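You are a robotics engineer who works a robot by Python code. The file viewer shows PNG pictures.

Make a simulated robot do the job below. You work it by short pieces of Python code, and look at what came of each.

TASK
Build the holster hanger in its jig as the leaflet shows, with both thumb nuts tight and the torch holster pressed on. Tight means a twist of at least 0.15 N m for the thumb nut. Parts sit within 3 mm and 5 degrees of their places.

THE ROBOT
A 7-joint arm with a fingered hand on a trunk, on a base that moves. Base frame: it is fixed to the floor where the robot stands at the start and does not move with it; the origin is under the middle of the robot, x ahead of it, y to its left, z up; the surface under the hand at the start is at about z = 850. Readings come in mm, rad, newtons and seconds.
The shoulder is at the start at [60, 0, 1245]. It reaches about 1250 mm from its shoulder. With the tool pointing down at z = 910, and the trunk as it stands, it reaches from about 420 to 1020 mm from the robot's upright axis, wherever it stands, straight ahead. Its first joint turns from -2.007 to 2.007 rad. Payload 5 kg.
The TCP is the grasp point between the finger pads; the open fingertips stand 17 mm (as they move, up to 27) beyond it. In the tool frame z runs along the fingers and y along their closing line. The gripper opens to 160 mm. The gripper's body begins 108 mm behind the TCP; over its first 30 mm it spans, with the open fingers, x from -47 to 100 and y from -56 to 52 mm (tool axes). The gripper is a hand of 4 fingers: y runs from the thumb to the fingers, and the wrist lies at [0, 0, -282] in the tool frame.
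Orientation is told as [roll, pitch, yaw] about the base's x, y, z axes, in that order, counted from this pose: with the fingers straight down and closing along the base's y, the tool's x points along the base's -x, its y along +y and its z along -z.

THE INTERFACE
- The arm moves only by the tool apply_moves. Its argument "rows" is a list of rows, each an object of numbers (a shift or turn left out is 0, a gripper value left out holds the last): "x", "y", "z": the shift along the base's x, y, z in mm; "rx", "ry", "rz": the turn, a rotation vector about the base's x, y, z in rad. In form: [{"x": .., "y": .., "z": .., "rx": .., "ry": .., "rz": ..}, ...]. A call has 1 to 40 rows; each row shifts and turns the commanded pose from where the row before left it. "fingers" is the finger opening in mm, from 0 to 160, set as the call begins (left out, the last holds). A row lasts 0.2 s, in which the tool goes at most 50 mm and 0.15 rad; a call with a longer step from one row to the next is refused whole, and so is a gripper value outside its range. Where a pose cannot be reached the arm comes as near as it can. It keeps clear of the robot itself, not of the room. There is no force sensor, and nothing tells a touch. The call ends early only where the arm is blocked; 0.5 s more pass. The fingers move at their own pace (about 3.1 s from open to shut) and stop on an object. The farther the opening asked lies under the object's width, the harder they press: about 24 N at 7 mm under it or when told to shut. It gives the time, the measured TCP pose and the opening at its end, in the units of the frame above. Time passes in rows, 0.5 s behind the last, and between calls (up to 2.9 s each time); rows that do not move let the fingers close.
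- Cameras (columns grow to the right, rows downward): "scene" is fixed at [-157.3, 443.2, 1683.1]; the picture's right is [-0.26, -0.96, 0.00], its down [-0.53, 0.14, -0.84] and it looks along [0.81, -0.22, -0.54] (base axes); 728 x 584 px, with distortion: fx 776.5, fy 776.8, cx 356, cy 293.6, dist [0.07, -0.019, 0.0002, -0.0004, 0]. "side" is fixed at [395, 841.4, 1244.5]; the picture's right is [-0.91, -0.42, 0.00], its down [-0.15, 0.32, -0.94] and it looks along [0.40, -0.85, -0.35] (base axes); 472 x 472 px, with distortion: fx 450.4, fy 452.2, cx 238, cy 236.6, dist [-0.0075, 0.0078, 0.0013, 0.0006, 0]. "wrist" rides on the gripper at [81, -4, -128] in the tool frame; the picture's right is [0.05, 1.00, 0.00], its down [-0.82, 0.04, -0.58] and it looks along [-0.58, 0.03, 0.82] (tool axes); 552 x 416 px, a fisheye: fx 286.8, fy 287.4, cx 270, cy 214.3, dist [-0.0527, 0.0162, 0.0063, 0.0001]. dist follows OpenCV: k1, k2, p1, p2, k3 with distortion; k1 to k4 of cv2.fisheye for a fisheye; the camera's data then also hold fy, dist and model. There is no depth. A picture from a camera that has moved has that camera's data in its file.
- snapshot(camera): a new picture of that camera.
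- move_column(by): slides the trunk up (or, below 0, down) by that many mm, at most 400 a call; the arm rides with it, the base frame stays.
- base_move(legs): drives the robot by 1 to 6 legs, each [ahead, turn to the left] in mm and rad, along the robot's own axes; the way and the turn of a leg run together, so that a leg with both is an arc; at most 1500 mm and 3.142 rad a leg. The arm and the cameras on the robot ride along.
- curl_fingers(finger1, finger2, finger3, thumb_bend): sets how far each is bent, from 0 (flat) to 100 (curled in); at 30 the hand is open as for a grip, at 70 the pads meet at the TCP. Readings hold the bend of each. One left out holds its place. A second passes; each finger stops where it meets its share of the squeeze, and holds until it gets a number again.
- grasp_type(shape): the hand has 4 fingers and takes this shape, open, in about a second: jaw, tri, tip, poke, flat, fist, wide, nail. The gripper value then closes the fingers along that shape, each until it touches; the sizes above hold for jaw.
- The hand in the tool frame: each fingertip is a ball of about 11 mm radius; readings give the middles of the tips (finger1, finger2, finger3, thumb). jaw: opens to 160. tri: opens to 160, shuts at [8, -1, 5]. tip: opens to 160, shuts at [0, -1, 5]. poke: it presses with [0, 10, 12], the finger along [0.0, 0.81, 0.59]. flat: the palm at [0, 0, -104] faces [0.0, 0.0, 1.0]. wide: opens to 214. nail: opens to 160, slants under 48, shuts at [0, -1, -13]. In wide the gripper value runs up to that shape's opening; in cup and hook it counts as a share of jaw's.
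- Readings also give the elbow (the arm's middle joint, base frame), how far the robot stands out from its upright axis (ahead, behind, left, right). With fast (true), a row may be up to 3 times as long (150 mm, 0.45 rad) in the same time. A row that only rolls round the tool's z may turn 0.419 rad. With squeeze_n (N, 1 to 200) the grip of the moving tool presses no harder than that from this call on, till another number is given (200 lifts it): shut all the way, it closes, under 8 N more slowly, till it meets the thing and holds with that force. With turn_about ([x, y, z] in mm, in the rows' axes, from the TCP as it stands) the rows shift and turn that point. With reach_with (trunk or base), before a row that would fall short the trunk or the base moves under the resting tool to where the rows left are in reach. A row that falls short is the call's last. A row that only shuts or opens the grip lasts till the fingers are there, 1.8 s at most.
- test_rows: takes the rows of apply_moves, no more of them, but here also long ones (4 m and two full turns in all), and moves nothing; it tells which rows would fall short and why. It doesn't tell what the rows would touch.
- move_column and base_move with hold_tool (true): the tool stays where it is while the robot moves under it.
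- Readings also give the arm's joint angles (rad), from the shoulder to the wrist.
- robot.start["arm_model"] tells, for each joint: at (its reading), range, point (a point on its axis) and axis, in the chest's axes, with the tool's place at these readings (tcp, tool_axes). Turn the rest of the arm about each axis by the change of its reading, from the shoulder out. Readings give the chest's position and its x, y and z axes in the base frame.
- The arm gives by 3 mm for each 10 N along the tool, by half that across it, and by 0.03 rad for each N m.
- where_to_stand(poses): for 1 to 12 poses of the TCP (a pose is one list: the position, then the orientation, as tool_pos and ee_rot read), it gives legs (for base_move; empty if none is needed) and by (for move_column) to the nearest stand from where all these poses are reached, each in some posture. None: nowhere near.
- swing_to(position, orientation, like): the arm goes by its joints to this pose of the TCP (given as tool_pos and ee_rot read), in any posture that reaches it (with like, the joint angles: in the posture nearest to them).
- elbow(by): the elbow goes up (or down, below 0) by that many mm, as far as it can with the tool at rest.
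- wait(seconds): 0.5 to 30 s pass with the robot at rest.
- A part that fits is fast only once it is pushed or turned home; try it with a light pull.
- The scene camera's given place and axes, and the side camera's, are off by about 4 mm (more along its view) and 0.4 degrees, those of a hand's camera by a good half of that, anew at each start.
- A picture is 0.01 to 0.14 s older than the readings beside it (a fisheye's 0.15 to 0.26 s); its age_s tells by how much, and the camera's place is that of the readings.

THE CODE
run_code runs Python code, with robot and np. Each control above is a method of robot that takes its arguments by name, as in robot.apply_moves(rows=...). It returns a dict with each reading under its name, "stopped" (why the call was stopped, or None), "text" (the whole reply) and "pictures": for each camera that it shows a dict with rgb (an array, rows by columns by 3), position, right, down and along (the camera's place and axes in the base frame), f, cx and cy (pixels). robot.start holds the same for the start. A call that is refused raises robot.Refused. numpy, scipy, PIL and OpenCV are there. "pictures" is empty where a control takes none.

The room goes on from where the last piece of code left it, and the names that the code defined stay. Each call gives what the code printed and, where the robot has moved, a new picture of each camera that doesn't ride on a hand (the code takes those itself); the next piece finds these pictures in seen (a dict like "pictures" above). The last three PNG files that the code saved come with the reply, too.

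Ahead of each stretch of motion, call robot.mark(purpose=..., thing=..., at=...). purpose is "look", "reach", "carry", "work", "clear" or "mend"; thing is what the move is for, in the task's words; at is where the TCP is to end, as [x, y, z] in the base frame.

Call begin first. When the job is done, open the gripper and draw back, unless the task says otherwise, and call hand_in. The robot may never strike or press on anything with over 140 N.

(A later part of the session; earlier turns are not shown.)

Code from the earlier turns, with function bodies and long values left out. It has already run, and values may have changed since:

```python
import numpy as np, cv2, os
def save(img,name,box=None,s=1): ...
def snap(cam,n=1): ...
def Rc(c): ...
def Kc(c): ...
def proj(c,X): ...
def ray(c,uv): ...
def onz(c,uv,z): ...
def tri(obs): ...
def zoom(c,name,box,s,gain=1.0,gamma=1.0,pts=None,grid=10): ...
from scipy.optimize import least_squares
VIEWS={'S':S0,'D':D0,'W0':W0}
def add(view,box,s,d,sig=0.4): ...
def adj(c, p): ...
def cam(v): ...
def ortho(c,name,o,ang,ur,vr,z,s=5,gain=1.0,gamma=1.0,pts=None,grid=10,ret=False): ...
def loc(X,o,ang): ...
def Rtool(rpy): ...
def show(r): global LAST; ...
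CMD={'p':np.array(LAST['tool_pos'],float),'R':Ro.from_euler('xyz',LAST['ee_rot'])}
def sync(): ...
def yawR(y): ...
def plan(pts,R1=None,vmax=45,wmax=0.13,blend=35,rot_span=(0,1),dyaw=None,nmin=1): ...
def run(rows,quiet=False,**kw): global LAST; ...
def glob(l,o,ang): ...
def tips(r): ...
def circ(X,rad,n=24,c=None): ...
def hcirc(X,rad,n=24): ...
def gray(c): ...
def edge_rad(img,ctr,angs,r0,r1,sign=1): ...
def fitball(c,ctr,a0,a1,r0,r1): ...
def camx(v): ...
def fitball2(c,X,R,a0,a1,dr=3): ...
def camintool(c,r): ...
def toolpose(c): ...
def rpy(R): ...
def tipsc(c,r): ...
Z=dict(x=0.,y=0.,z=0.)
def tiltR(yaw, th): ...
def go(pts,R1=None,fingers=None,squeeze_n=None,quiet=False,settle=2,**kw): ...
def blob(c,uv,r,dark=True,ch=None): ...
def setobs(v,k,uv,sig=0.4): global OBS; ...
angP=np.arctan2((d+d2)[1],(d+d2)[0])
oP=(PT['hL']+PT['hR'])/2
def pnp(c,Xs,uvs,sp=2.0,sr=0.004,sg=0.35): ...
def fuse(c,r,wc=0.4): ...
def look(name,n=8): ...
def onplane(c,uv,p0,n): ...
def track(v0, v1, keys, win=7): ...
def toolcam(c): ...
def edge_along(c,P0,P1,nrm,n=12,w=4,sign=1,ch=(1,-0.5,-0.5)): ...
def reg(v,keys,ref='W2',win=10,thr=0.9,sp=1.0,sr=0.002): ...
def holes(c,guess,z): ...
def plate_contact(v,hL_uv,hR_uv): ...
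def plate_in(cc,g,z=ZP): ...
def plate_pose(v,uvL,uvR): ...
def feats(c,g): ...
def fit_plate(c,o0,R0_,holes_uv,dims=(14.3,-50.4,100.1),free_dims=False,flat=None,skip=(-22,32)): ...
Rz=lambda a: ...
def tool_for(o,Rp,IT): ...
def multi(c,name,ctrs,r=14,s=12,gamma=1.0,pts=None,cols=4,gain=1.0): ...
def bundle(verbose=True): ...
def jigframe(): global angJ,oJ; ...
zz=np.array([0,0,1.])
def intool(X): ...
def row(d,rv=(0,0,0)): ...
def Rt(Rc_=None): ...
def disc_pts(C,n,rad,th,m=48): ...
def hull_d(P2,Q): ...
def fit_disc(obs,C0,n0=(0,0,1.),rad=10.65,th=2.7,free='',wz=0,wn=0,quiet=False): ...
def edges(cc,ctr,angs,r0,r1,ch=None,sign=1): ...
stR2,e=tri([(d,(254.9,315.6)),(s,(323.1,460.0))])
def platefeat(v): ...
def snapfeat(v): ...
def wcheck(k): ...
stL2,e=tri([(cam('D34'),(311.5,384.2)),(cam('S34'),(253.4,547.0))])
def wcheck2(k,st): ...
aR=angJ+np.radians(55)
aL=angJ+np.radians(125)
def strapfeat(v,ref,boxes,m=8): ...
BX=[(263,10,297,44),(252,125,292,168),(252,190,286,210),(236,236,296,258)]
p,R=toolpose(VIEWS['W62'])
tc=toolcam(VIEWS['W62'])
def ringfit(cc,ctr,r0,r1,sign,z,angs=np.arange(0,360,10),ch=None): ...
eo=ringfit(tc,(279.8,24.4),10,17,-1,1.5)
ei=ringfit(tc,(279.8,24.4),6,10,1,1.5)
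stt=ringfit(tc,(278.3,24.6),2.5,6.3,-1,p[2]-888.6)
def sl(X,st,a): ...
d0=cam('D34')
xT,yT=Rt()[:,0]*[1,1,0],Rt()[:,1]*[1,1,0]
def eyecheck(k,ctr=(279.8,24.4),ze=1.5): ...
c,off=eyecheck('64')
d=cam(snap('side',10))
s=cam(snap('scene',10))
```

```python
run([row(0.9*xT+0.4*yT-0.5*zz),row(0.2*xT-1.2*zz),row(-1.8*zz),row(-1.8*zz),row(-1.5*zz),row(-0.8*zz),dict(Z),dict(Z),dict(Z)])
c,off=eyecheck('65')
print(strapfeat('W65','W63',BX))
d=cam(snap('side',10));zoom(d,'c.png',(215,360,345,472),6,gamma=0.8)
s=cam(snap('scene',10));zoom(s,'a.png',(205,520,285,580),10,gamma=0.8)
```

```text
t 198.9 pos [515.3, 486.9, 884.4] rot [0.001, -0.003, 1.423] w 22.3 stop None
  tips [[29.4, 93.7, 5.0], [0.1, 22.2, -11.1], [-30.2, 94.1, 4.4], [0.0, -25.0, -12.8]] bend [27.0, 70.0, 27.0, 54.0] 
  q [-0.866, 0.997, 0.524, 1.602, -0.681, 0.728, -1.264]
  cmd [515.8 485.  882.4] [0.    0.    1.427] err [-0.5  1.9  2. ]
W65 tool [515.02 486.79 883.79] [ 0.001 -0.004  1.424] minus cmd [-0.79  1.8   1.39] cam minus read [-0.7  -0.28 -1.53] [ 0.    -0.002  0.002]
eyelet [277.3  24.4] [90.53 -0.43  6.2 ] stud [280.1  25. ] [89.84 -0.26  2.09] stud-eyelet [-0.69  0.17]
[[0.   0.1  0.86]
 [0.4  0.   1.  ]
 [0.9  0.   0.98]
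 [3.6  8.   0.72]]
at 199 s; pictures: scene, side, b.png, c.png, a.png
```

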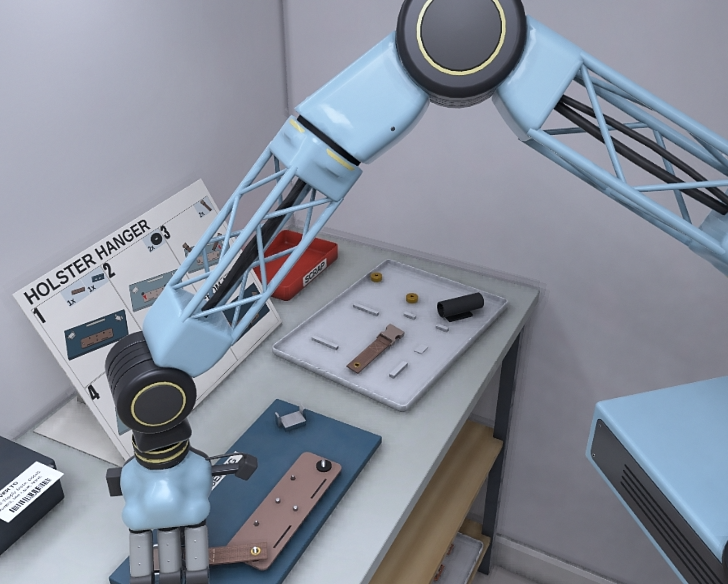

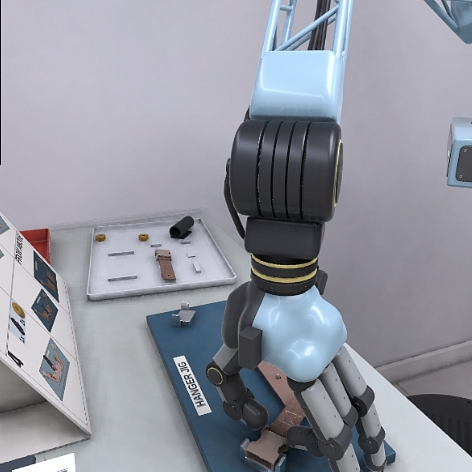

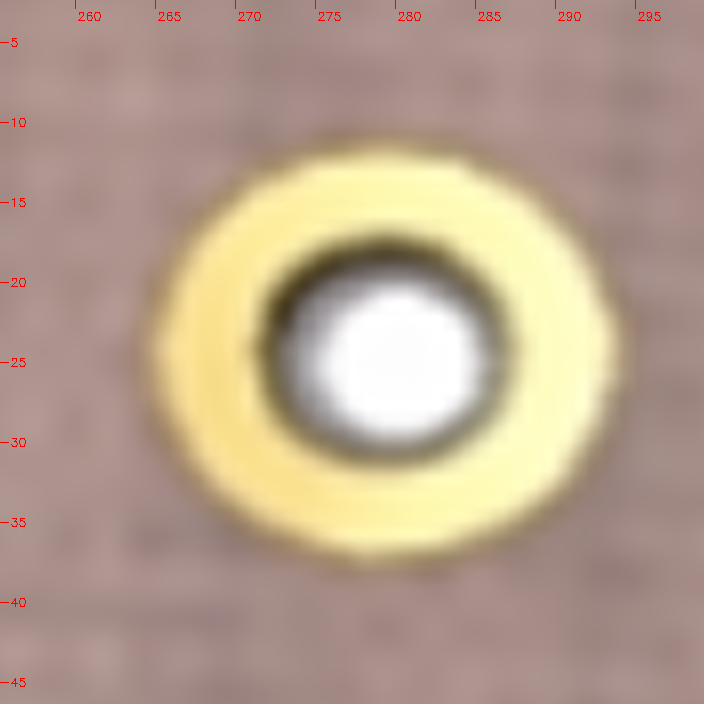

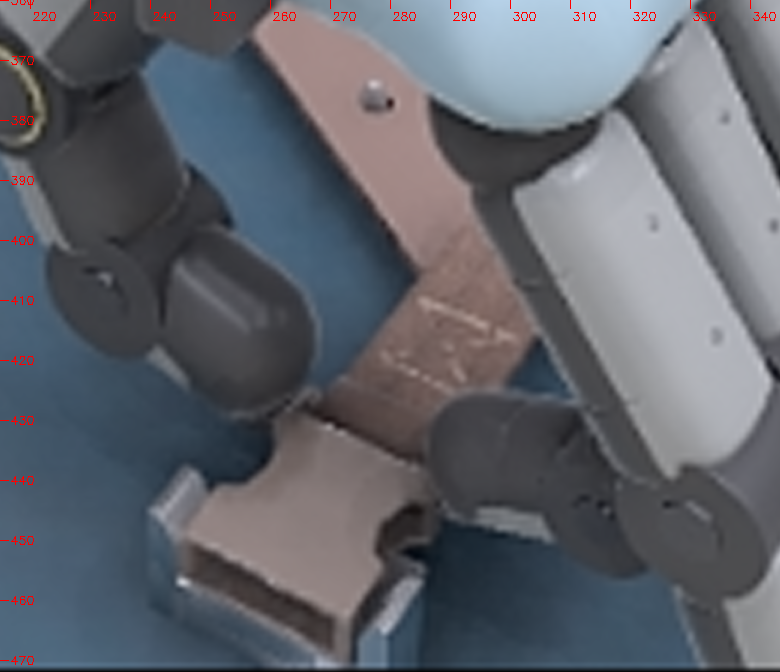

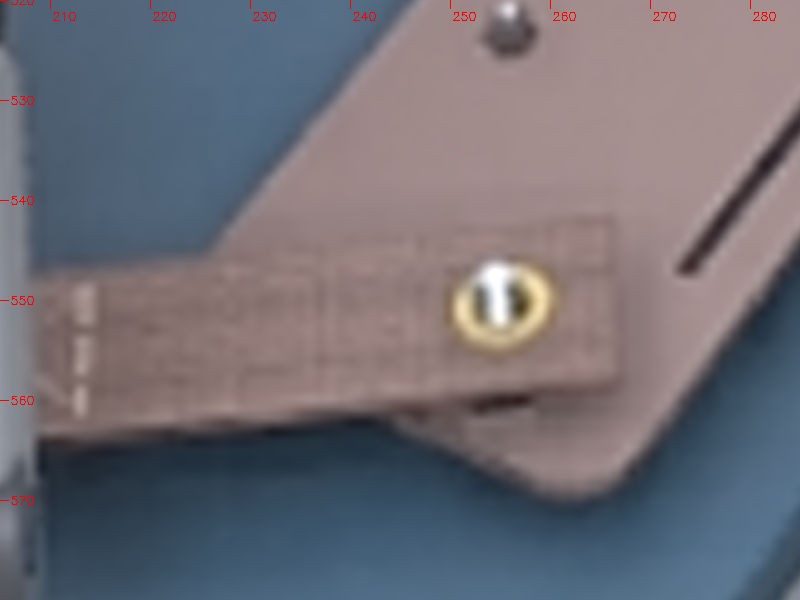

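```python
run([row(-1.0*zz),dict(Z)])
robot.mark(purpose='clear',thing='strap',at=list(map(float,CMD['p']+20*zz)))
run([dict(Z),dict(Z),row(3*zz),row(8*zz),row(12*zz)],fingers=32)
R1=tiltR(angP-0.003,0.16)
g1=glob((1.0,-105.0,864.8),oP,angP)
p1=g1-Rt(R1)@np.array([0,-0.8,11])
robot.mark(purpose='reach',thing='strap',at=list(map(float,g1)))
go([CMD['p']+[5,-5,35],p1-Rt(R1)@[0,0,45]+[-15,15,0],p1],R1,rot_span=(0.05,0.92),blend=40,settle=3)
c=cam(look('W66'));p,R=toolpose(VIEWS['W66'])
tc=toolcam(VIEWS['W66']);tc['rgb']=c['rgb']
zoom(c,'a.png',(170,0,370,280),3.5,gamma=0.8,grid=10)
VIEWS['D66']=snap('side',12);VIEWS['S66']=snap('scene',12)
d=cam('D66');zoom(d,'c.png',(220,350,345,472),7,gamma=0.8)
zoom(d,'b.png',(130,228,200,290),12,gamma=0.8)
```

```text
t 199.4 pos [515.2, 487.2, 884.0] rot [0.001, -0.003, 1.425] w 22.3 stop None
  tips [[29.4, 93.7, 5.0], [-0.2, 21.6, -11.6], [-30.2, 94.1, 4.4], [0.0, -25.0, -12.8]] bend [27.0, 70.0, 27.0, 54.0] 
  q [-0.866, 0.998, 0.524, 1.6, -0.681, 0.728, -1.264]
  cmd [515.8 485.  881.4] [0.    0.    1.427] err [-0.6  2.2  2.6]
t 201.9 pos [516.0, 485.7, 905.6] rot [0.003, -0.003, 1.423] w 32.0 stop None
  tips [[30.0, 124.8, -14.8], [0.1, 26.9, -11.7], [-30.6, 124.7, -14.5], [0.0, -29.6, -14.0]] bend [2.0, 67.0, 1.0, 52.0] 
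  q [-0.853, 0.967, 0.541, 1.609, -0.665, 0.752, -1.274]
  cmd [515.8 485.  904.4] [0.    0.    1.427] err [0.2 0.7 1.2]
t 207.1 pos [912.1, 96.9, 877.0] rot [0.16, -0.004, -0.886] w 32.0 stop None
  tips [[30.0, 124.8, -14.8], [0.1, 26.9, -11.7], [-30.6, 124.7, -14.5], [0.0, -29.6, -14.0]] bend [2.0, 67.0, 1.0, 52.0] 
  q [-0.349, 0.852, 0.075, 1.81, -0.049, 0.326, -0.225]
  cmd [913.1  97.7 875.8] [ 0.16   0.    -0.887] err [-1.  -0.8  1.2]
W66 tool [911.53  96.7  876.66] [ 0.16  -0.004 -0.886] minus cmd [-1.56 -1.02  0.87] cam minus read [-1.43 -0.51 -0.85] [-0.     0.001 -0.   ]
at 207 s; pictures: scene, side, a.png, c.png, b.png
```

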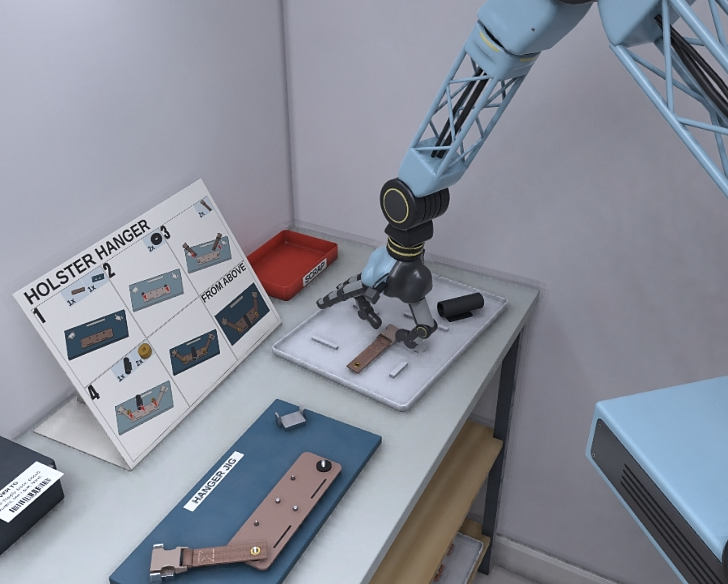

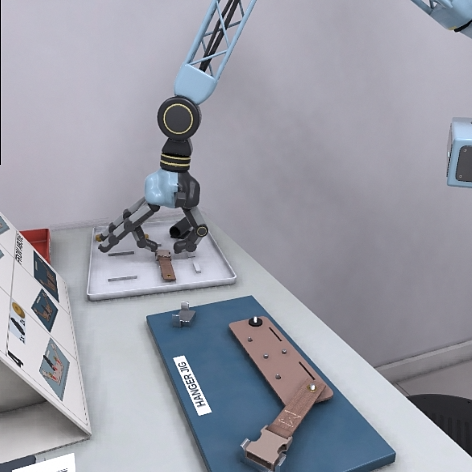

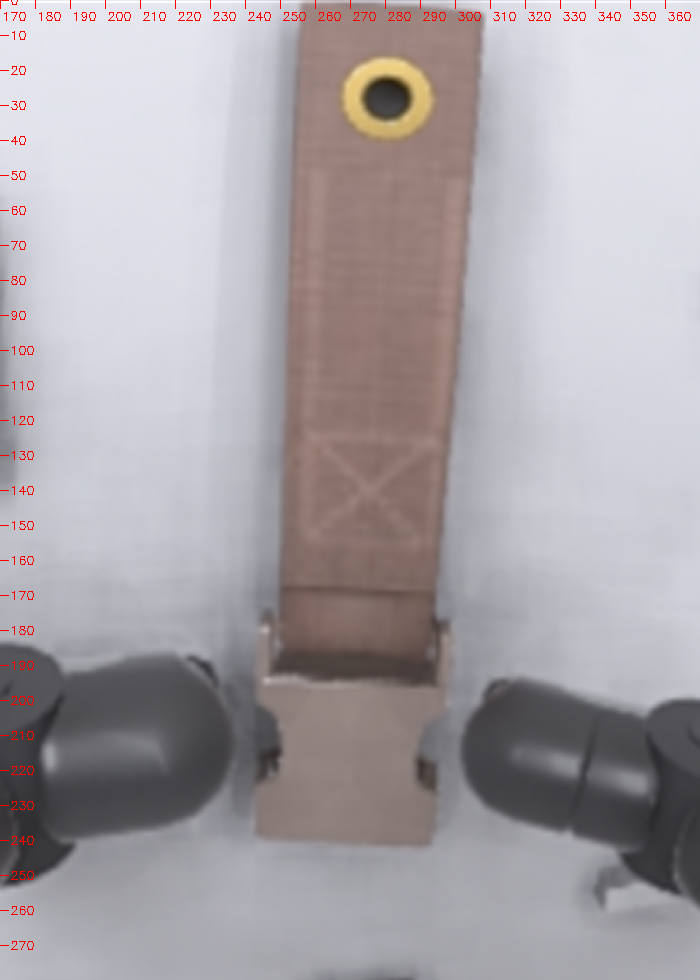

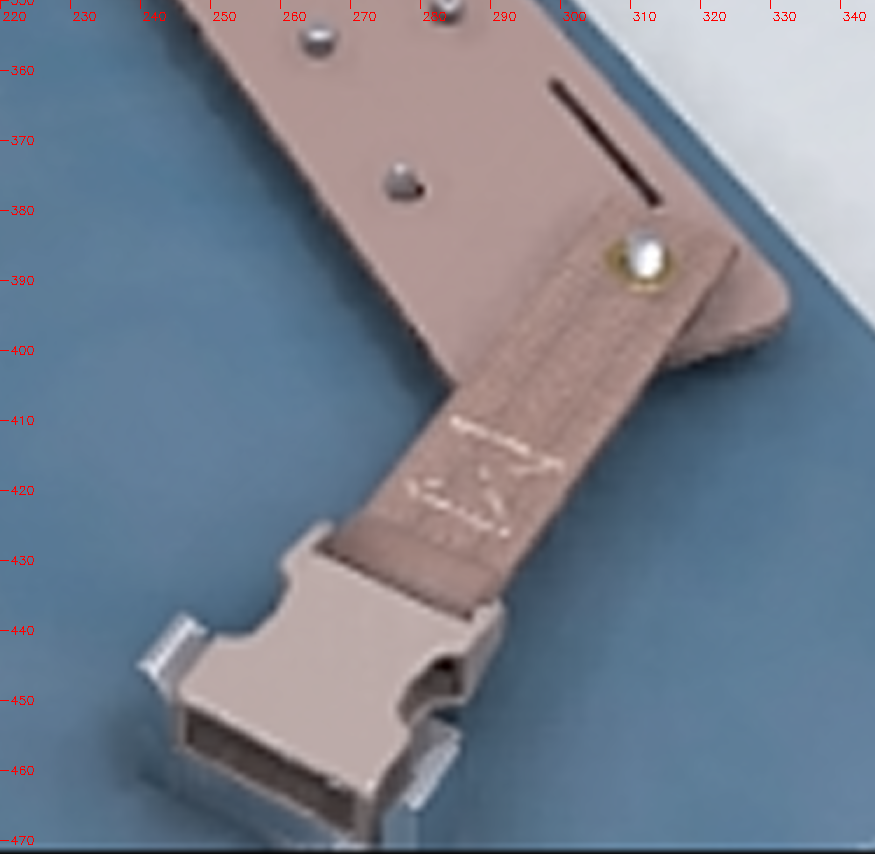

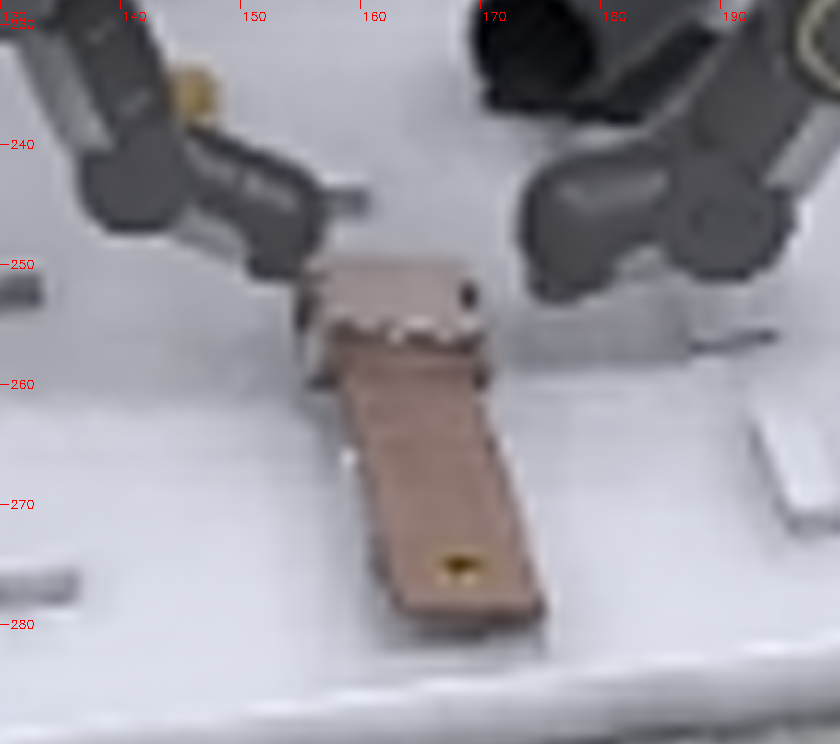

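```python
def straptool(v,ey,rear,zt):
    tc=toolcam(VIEWS[v]);tc['rgb']=VIEWS[v]['rgb']
    e=blob(tc,ey,16,dark=False,ch=[1,0.5,-1.5])
    eo=ringfit(tc,e,9,16,-1,zt+4.3,ch=[1,0.5,-1.5]);B=onz(tc,rear,zt)
    print(v,'eyelet',eo,'rear',B.round(1).tolist(),'width',np.linalg.norm(B[0]-B[1]).round(1),'len',(eo[0]-B[:,0].mean()).round(1))
straptool('W59',(279.7,28.7),[(239.5,243),(291.6,245)],5.5)
straptool('W61',(279.6,24.2),[(238.6,250.6),(292,252.8)],-2.8)
straptool('W66',(280.5,28),[(243.1,239.2),(293.6,241.2)],9.0)
zoom(cam('W66'),'a.png',(230,170,310,255),10,grid=5);zoom(cam('W59'),'b.png',(230,170,310,255),10,grid=5)
```

```text
W59 eyelet [88.69 -0.01  6.08] rear [[-36.3, -16.7, 5.5], [-36.0, 16.1, 5.5]] width 32.8 len 124.8
W61 eyelet [90.57 -0.4   6.1 ] rear [[-35.1, -16.6, -2.8], [-35.0, 15.8, -2.8]] width 32.3 len 125.6
W66 eyelet [89.27  0.48  6.02] rear [[-36.0, -14.7, 9.0], [-35.8, 17.6, 9.0]] width 32.3 len 125.2
at 207 s; pictures: a.png, b.png
```

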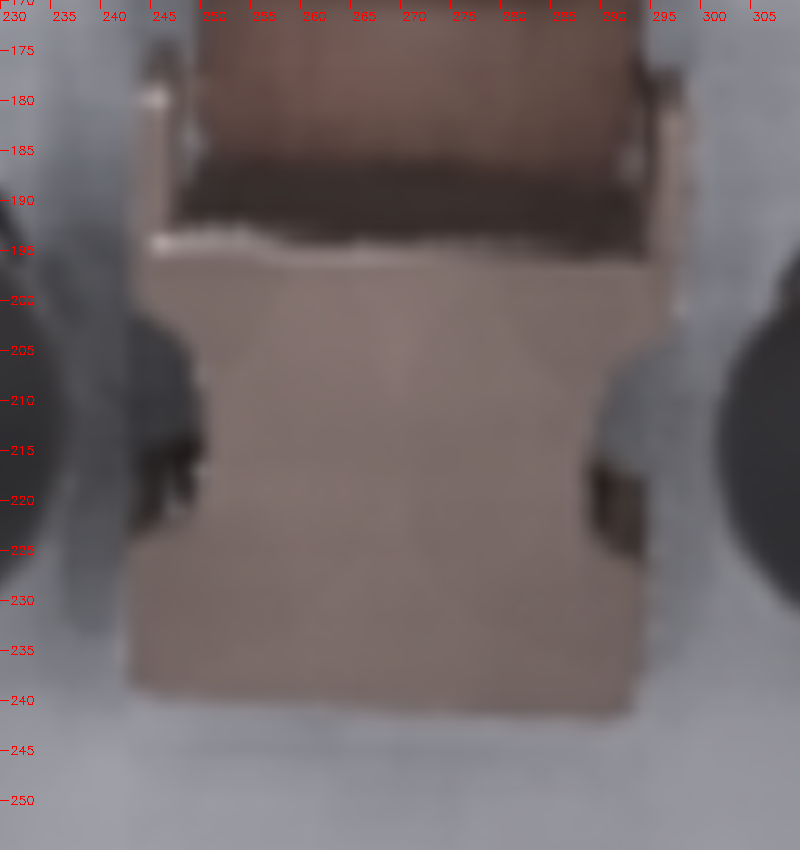

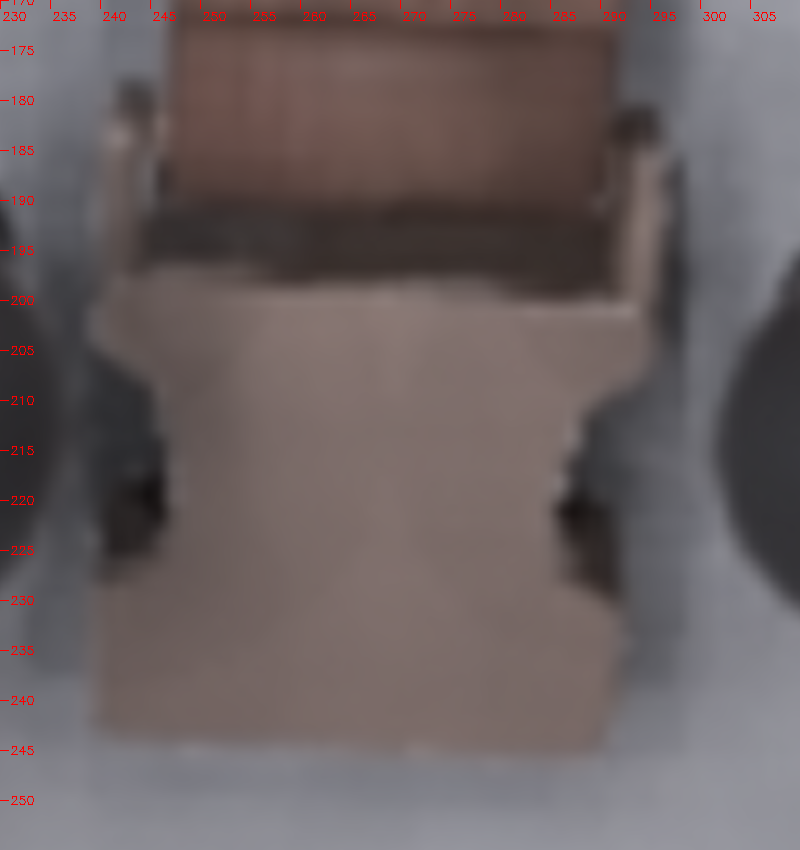

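```python
xT,yT,zT=Rt().T
run([row(1.0*yT-0.7*xT+4.0*zT),row(0.5*yT-0.3*xT+4.5*zT),row(3.0*zT),row(1.1*zT),dict(Z)])
run([dict(Z)]*5,fingers=14,squeeze_n=8)
c=cam(look('W67'))
zoom(c,'a.png',(190,140,350,280),6,gamma=0.8,grid=10)
d=cam(snap('side',16));zoom(d,'c.png',(130,232,200,286),14,gamma=0.8)
print(strapfeat('W67','W61',BX))
```

```text
t 208.5 pos [916.2, 99.4, 865.1] rot [0.16, -0.004, -0.886] w 32.0 stop None
  tips [[30.0, 124.8, -14.8], [0.1, 26.9, -11.7], [-30.6, 124.7, -14.5], [0.0, -29.6, -14.0]] bend [2.0, 67.0, 1.0, 52.0] 
  q [-0.353, 0.878, 0.073, 1.789, -0.051, 0.321, -0.223]
  cmd [916.4  99.1 863.6] [ 0.16   0.    -0.887] err [-0.2  0.3  1.5]
t 210.1 pos [916.3, 99.2, 865.0] rot [0.16, -0.004, -0.886] w 13.6 stop None
  tips [[30.0, 124.8, -14.8], [0.3, 16.8, -12.4], [-30.0, 123.6, -14.0], [-0.7, -19.8, -13.9]] bend [1.0, 72.0, 1.0, 57.0] 
  q [-0.353, 0.876, 0.073, 1.789, -0.051, 0.321, -0.223]
  cmd [916.4  99.1 863.6] [ 0.16   0.    -0.887] err [-0.1  0.1  1.4]
W67 tool [916.2   99.21 864.71] [ 0.16  -0.004 -0.885] minus cmd [-0.23  0.06  1.13] cam minus read [-0.25  0.03 -0.72] [-0.001  0.     0.002]
[[2.7  2.9  0.87]
 [8.   0.8  0.39]
 [3.6  3.3  0.65]
 [8.   1.   0.79]]
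at 210 s; pictures: scene, side, a.png, c.png
```

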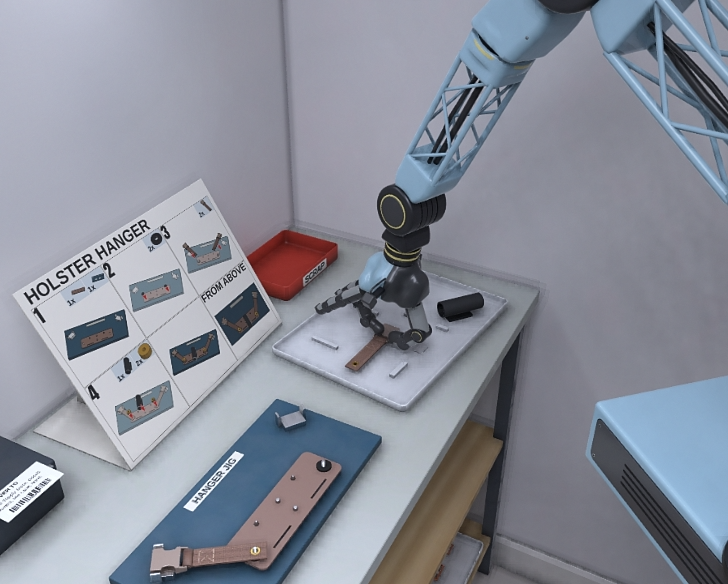

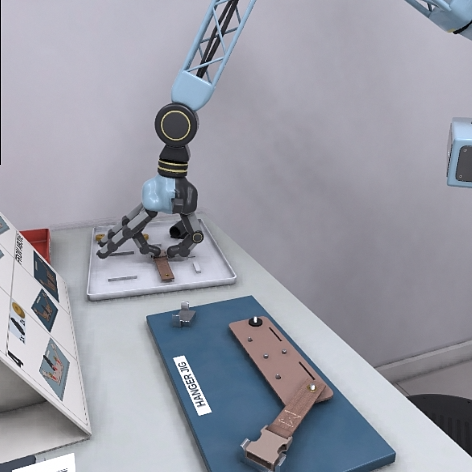

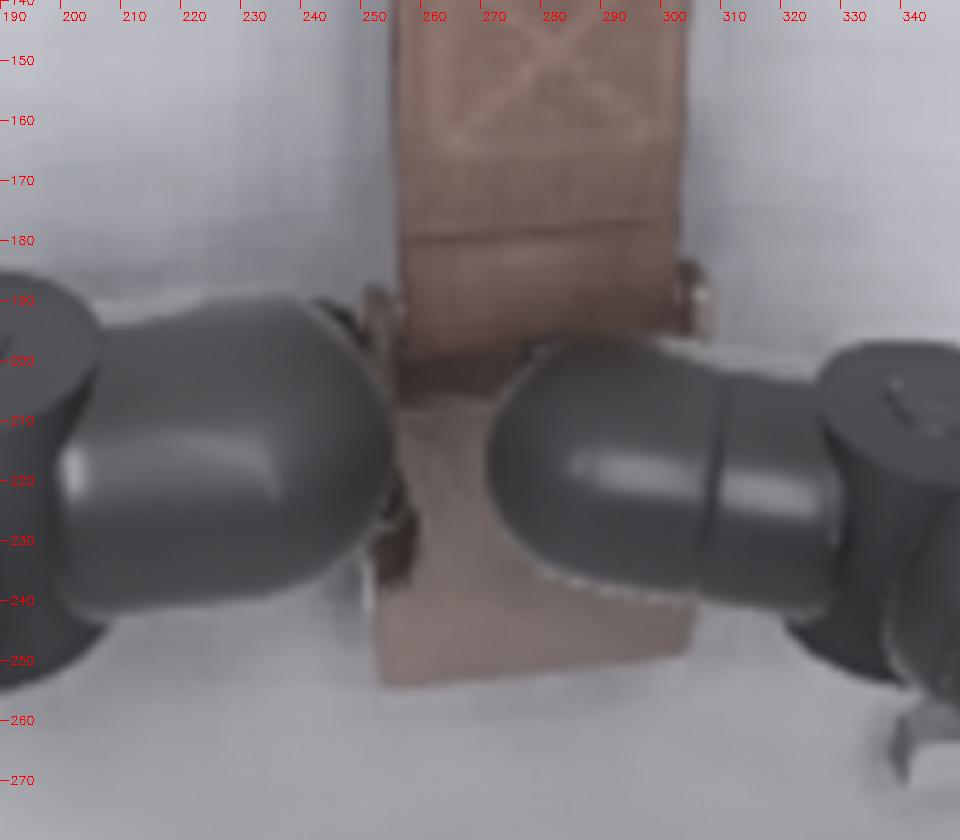

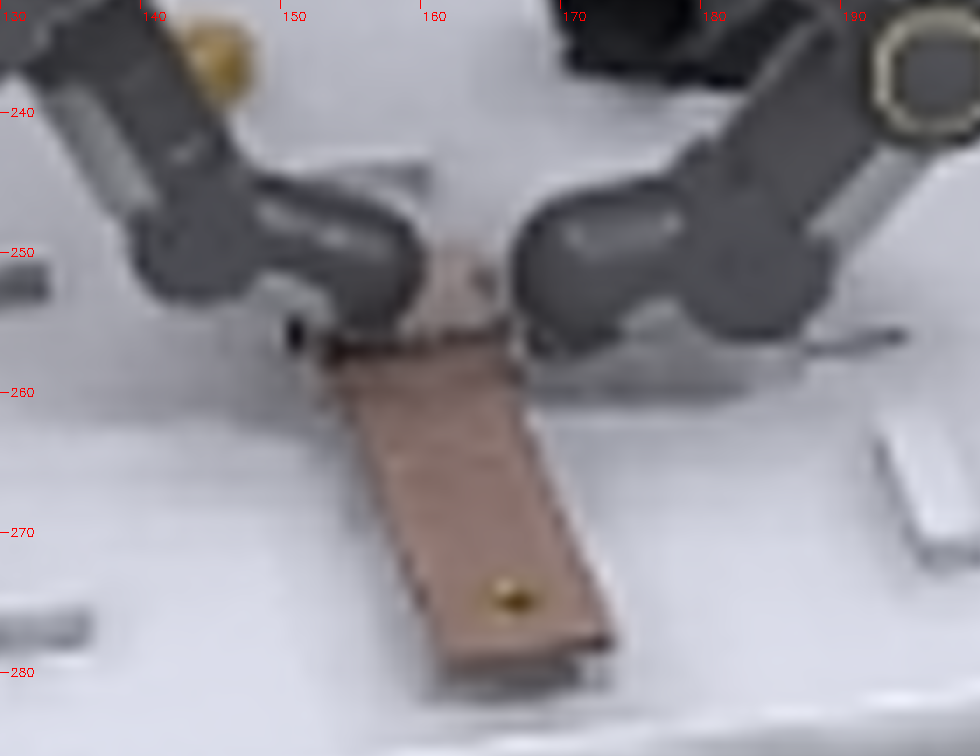

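```python
R1=tiltR(angP+0.04,0.02)
p1=CMD['p']+5.5*yT*[1,1,0];p1[2]=870.5
robot.mark(purpose='mend',thing='strap',at=[float(p1[0]),float(p1[1]),864.0])
go([CMD['p']+[0,0,4],p1],R1,fingers=33,vmax=6,wmax=0.06,blend=4,rot_span=(0.2,1),settle=3)
c=cam(look('W68'));p,R=toolpose(VIEWS['W68'])
zoom(c,'a.png',(170,0,370,280),3.5,gamma=0.8,grid=10)
zoom(c,'b.png',(230,170,310,260),10,grid=5)
VIEWS['D68']=snap('side',12);VIEWS['S68']=snap('scene',12)
d=cam('D68');zoom(d,'c.png',(130,228,200,290),12,gamma=0.8)
```

```text
t 212.7 pos [919.9, 102.8, 872.1] rot [0.021, 0.0, -0.844] w 30.8 stop None
  tips [[30.0, 124.8, -14.8], [0.2, 27.1, -12.0], [-30.2, 124.6, -15.1], [0.0, -28.3, -13.7]] bend [1.0, 67.0, 1.0, 51.0] 
  q [-0.393, 0.909, 0.042, 1.665, -0.052, 0.552, -0.244]
  cmd [920.6 102.6 870.5] [ 0.02   0.    -0.844] err [-0.7  0.2  1.6]
W68 tool [920.13 102.5  871.46] [ 0.019  0.001 -0.843] minus cmd [-0.5  -0.08  0.96] cam minus read [ 0.58 -0.74 -1.59] [-0.004  0.001  0.001]
at 213 s; pictures: scene, side, a.png, b.png, c.png
```

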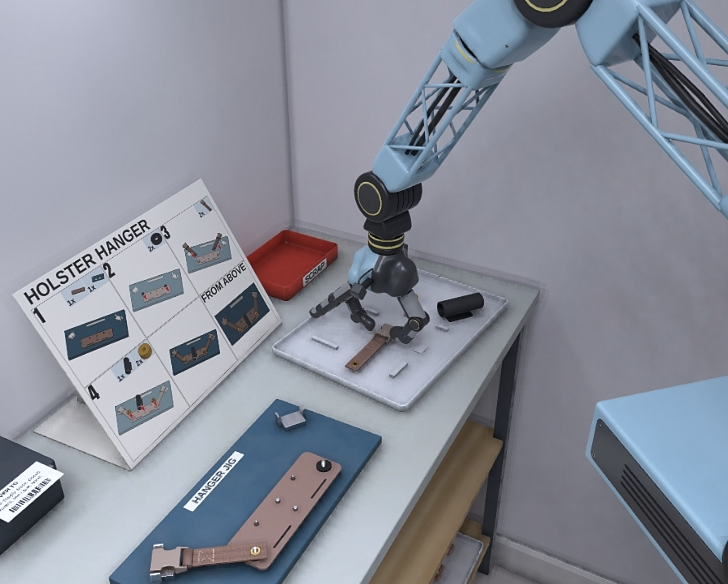

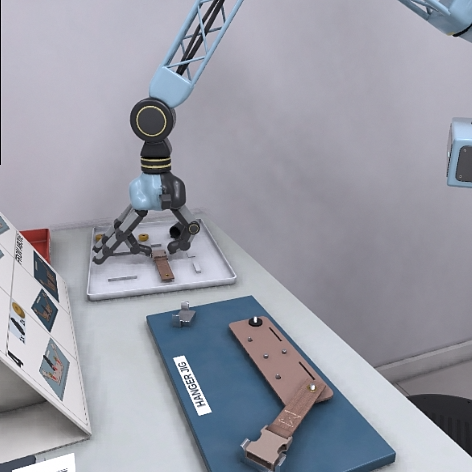

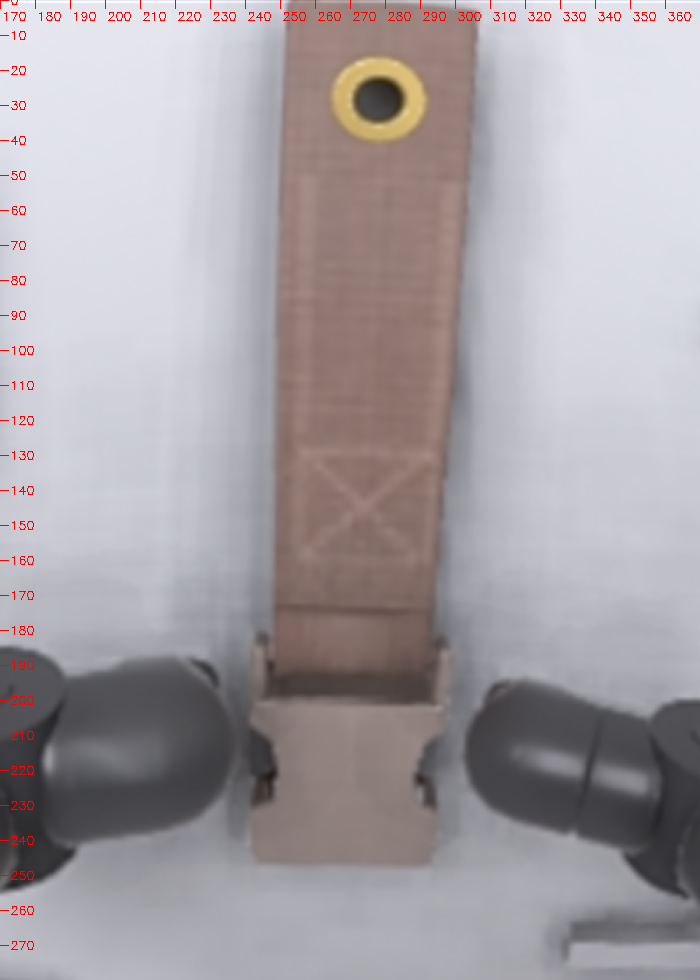

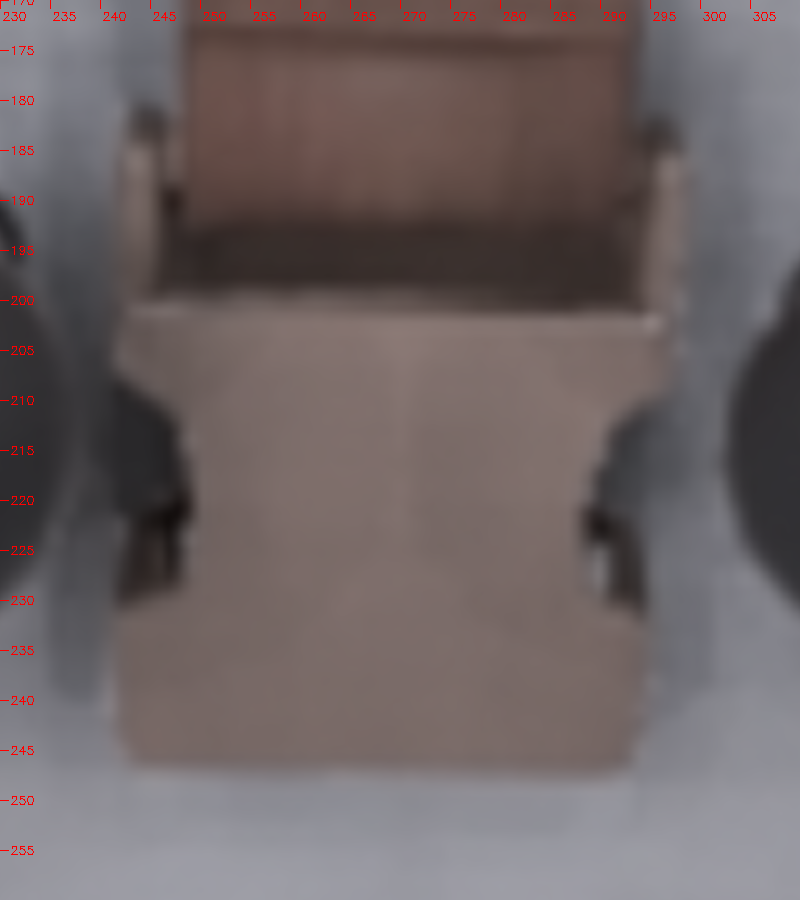

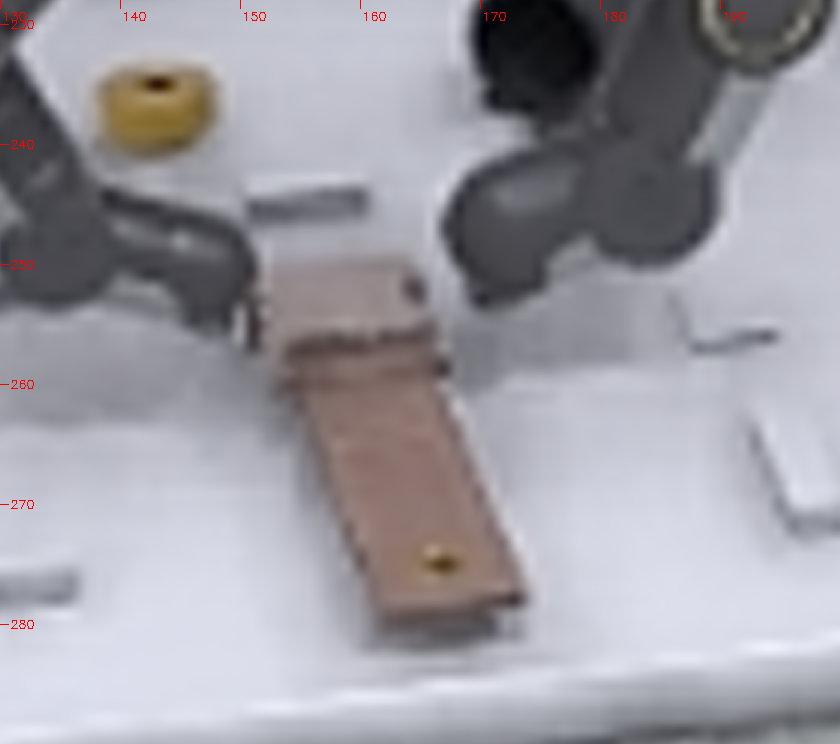

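```python
straptool('W68',(278.2,28.4),[(241.5,246.3),(293.8,248)],3.9)
xT,yT=Rt()[:,0]*[1,1,0],Rt()[:,1]*[1,1,0]
rv=-0.007*np.array([np.cos(angP),np.sin(angP),0])
run([row(0.6*yT-1.0*xT-2.6*zz,rv),row(0.3*yT-0.5*xT-3.0*zz,rv),row(-1.8*zz),row(-0.7*zz),dict(Z)])
run([dict(Z)]*5,fingers=14,squeeze_n=8)
c=cam(look('W69'))
zoom(c,'a.png',(190,140,350,280),6,gamma=0.8,grid=10)
d=cam(snap('side',16));zoom(d,'c.png',(130,232,200,286),14,gamma=0.8)
```

```text
W68 eyelet [88.83 -0.78  6.08] rear [[-37.5, -15.3, 3.9], [-37.1, 17.5, 3.9]] width 32.9 len 126.1
t 213.8 pos [921.9, 102.5, 865.4] rot [0.01, 0.004, -0.844] w 30.8 stop None
  tips [[30.0, 124.8, -14.8], [0.2, 27.1, -12.0], [-30.2, 124.6, -15.1], [0.0, -28.3, -13.7]] bend [1.0, 67.0, 1.0, 51.0] 
  q [-0.391, 0.927, 0.042, 1.648, -0.054, 0.564, -0.244]
  cmd [922.3 102.1 862.4] [ 0.006  0.001 -0.844] err [-0.4  0.4  3. ]
t 215.8 pos [921.6, 104.5, 865.4] rot [0.011, 0.003, -0.846] w 24.3 stop None
  tips [[29.9, 98.4, 2.3], [0.1, 21.6, -12.4], [-30.1, 98.3, 2.7], [-0.7, -25.4, -13.8]] bend [23.0, 70.0, 24.0, 54.0] 
  q [-0.391, 0.925, 0.044, 1.649, -0.054, 0.56, -0.246]
  cmd [922.3 102.1 862.4] [ 0.006  0.001 -0.844] err [-0.7  2.4  3. ]
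W69 tool [921.39 103.46 865.69] [ 0.01   0.002 -0.845] minus cmd [-0.92  1.4   3.29] cam minus read [-0.54 -2.6   0.72] [-0.002 -0.002  0.002]
at 216 s; pictures: scene, side, a.png, c.png
```

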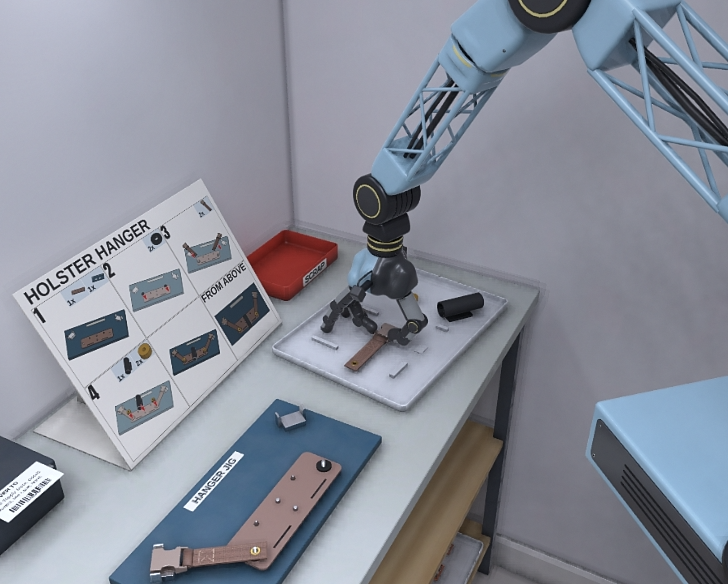

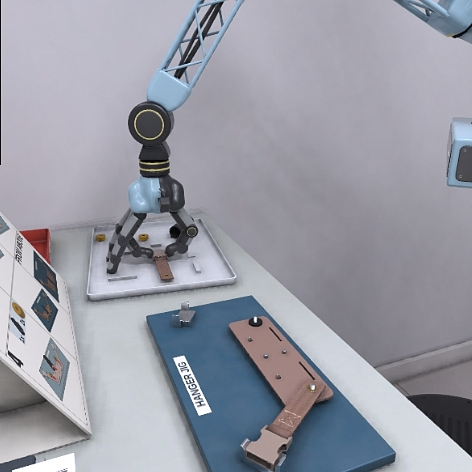

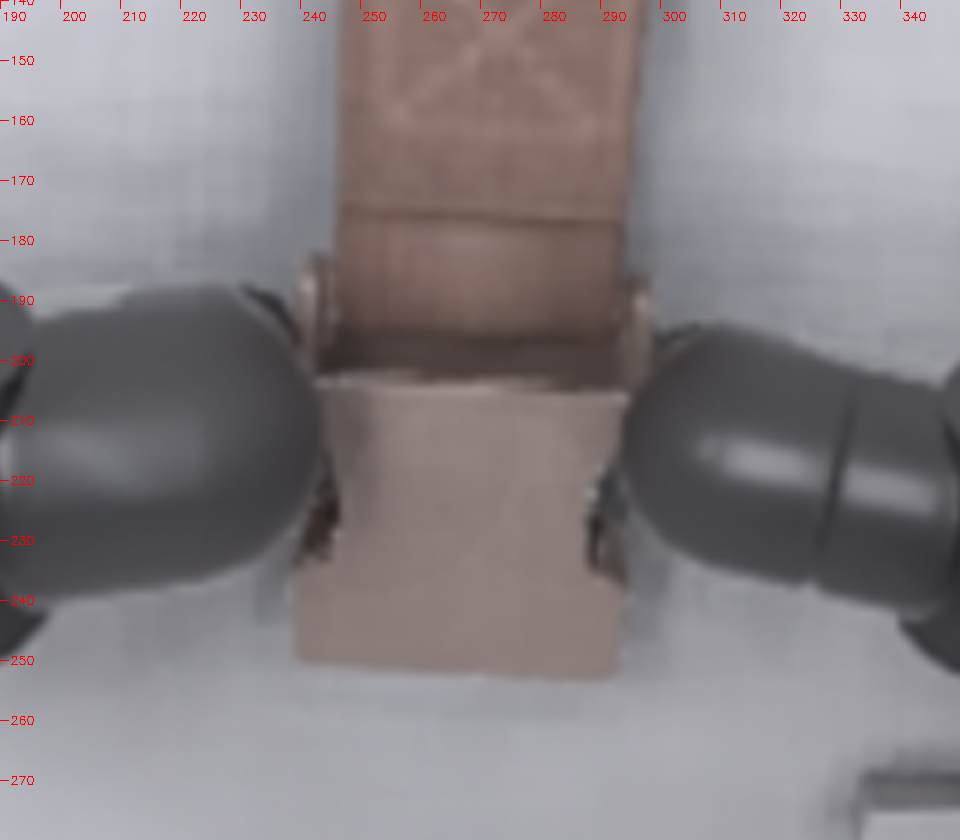

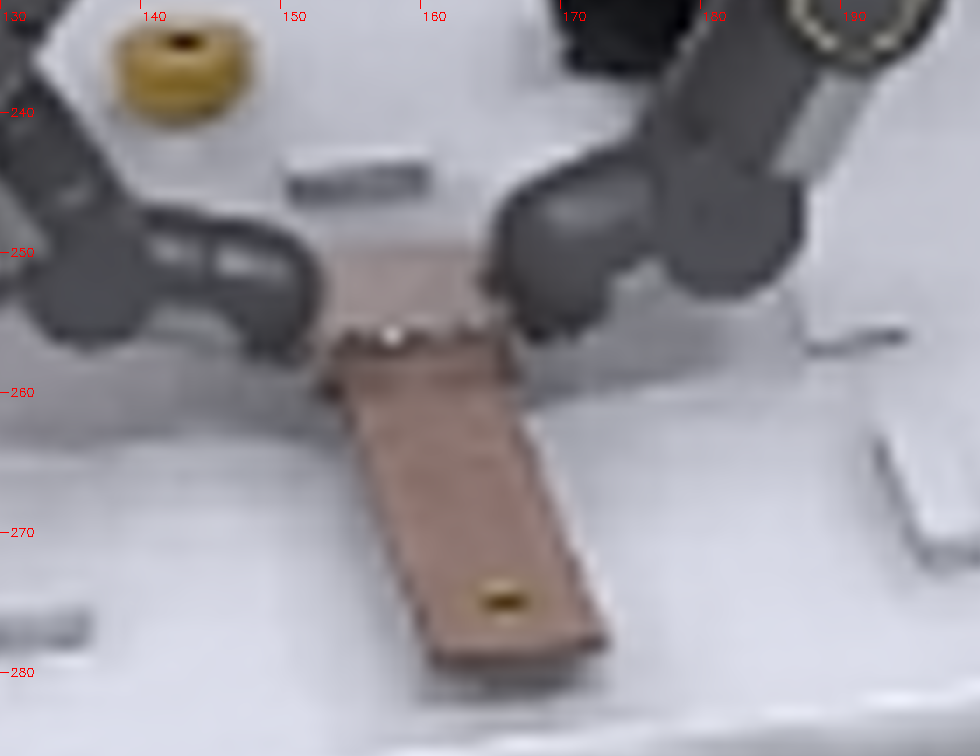

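```python
gR=stR2+90*np.array([np.cos(aR),np.sin(aR),0]);gR[2]=884
robot.mark(purpose='carry',thing='strap',at=list(map(float,gR)))
run([row(3*zz),row(4*zz),row(5*zz),row(3*zz),dict(Z),dict(Z)])
c=cam(look('W70'))
zoom(c,'a.png',(190,0,350,270),4,gamma=0.8,grid=10)
d=cam(snap('side',16));zoom(d,'c.png',(130,226,200,286),14,gamma=0.8)
print(strapfeat('W70','W69',BX))
straptool('W70',(279.6,24.2),[(238.8,250.2),(293,253.2)],-2.8)
```

```text
t 217.1 pos [921.7, 102.8, 878.2] rot [0.008, 0.003, -0.845] w 24.2 stop None
  tips [[29.9, 96.4, 4.7], [0.1, 21.6, -12.4], [-30.4, 95.0, 4.5], [-0.7, -25.4, -13.8]] bend [26.0, 70.0, 27.0, 54.0] 
  q [-0.389, 0.902, 0.044, 1.655, -0.054, 0.579, -0.244]
  cmd [922.3 102.1 877.4] [ 0.006  0.001 -0.844] err [-0.6  0.7  0.8]
W70 tool [921.18 102.39 878.39] [ 0.007  0.003 -0.844] minus cmd [-1.13  0.33  0.99] cam minus read [-1.31 -1.04  0.47] [-0.002  0.     0.002]
[[0.5  0.1  0.72]
 [0.5  0.   0.99]
 [1.2  0.   0.99]
 [0.2  0.   0.98]]
W70 eyelet [91.02 -0.3   6.04] rear [[-34.8, -16.4, -2.8], [-35.3, 16.4, -2.8]] width 32.9 len 126.1
at 217 s; pictures: scene, side, a.png, c.png
```

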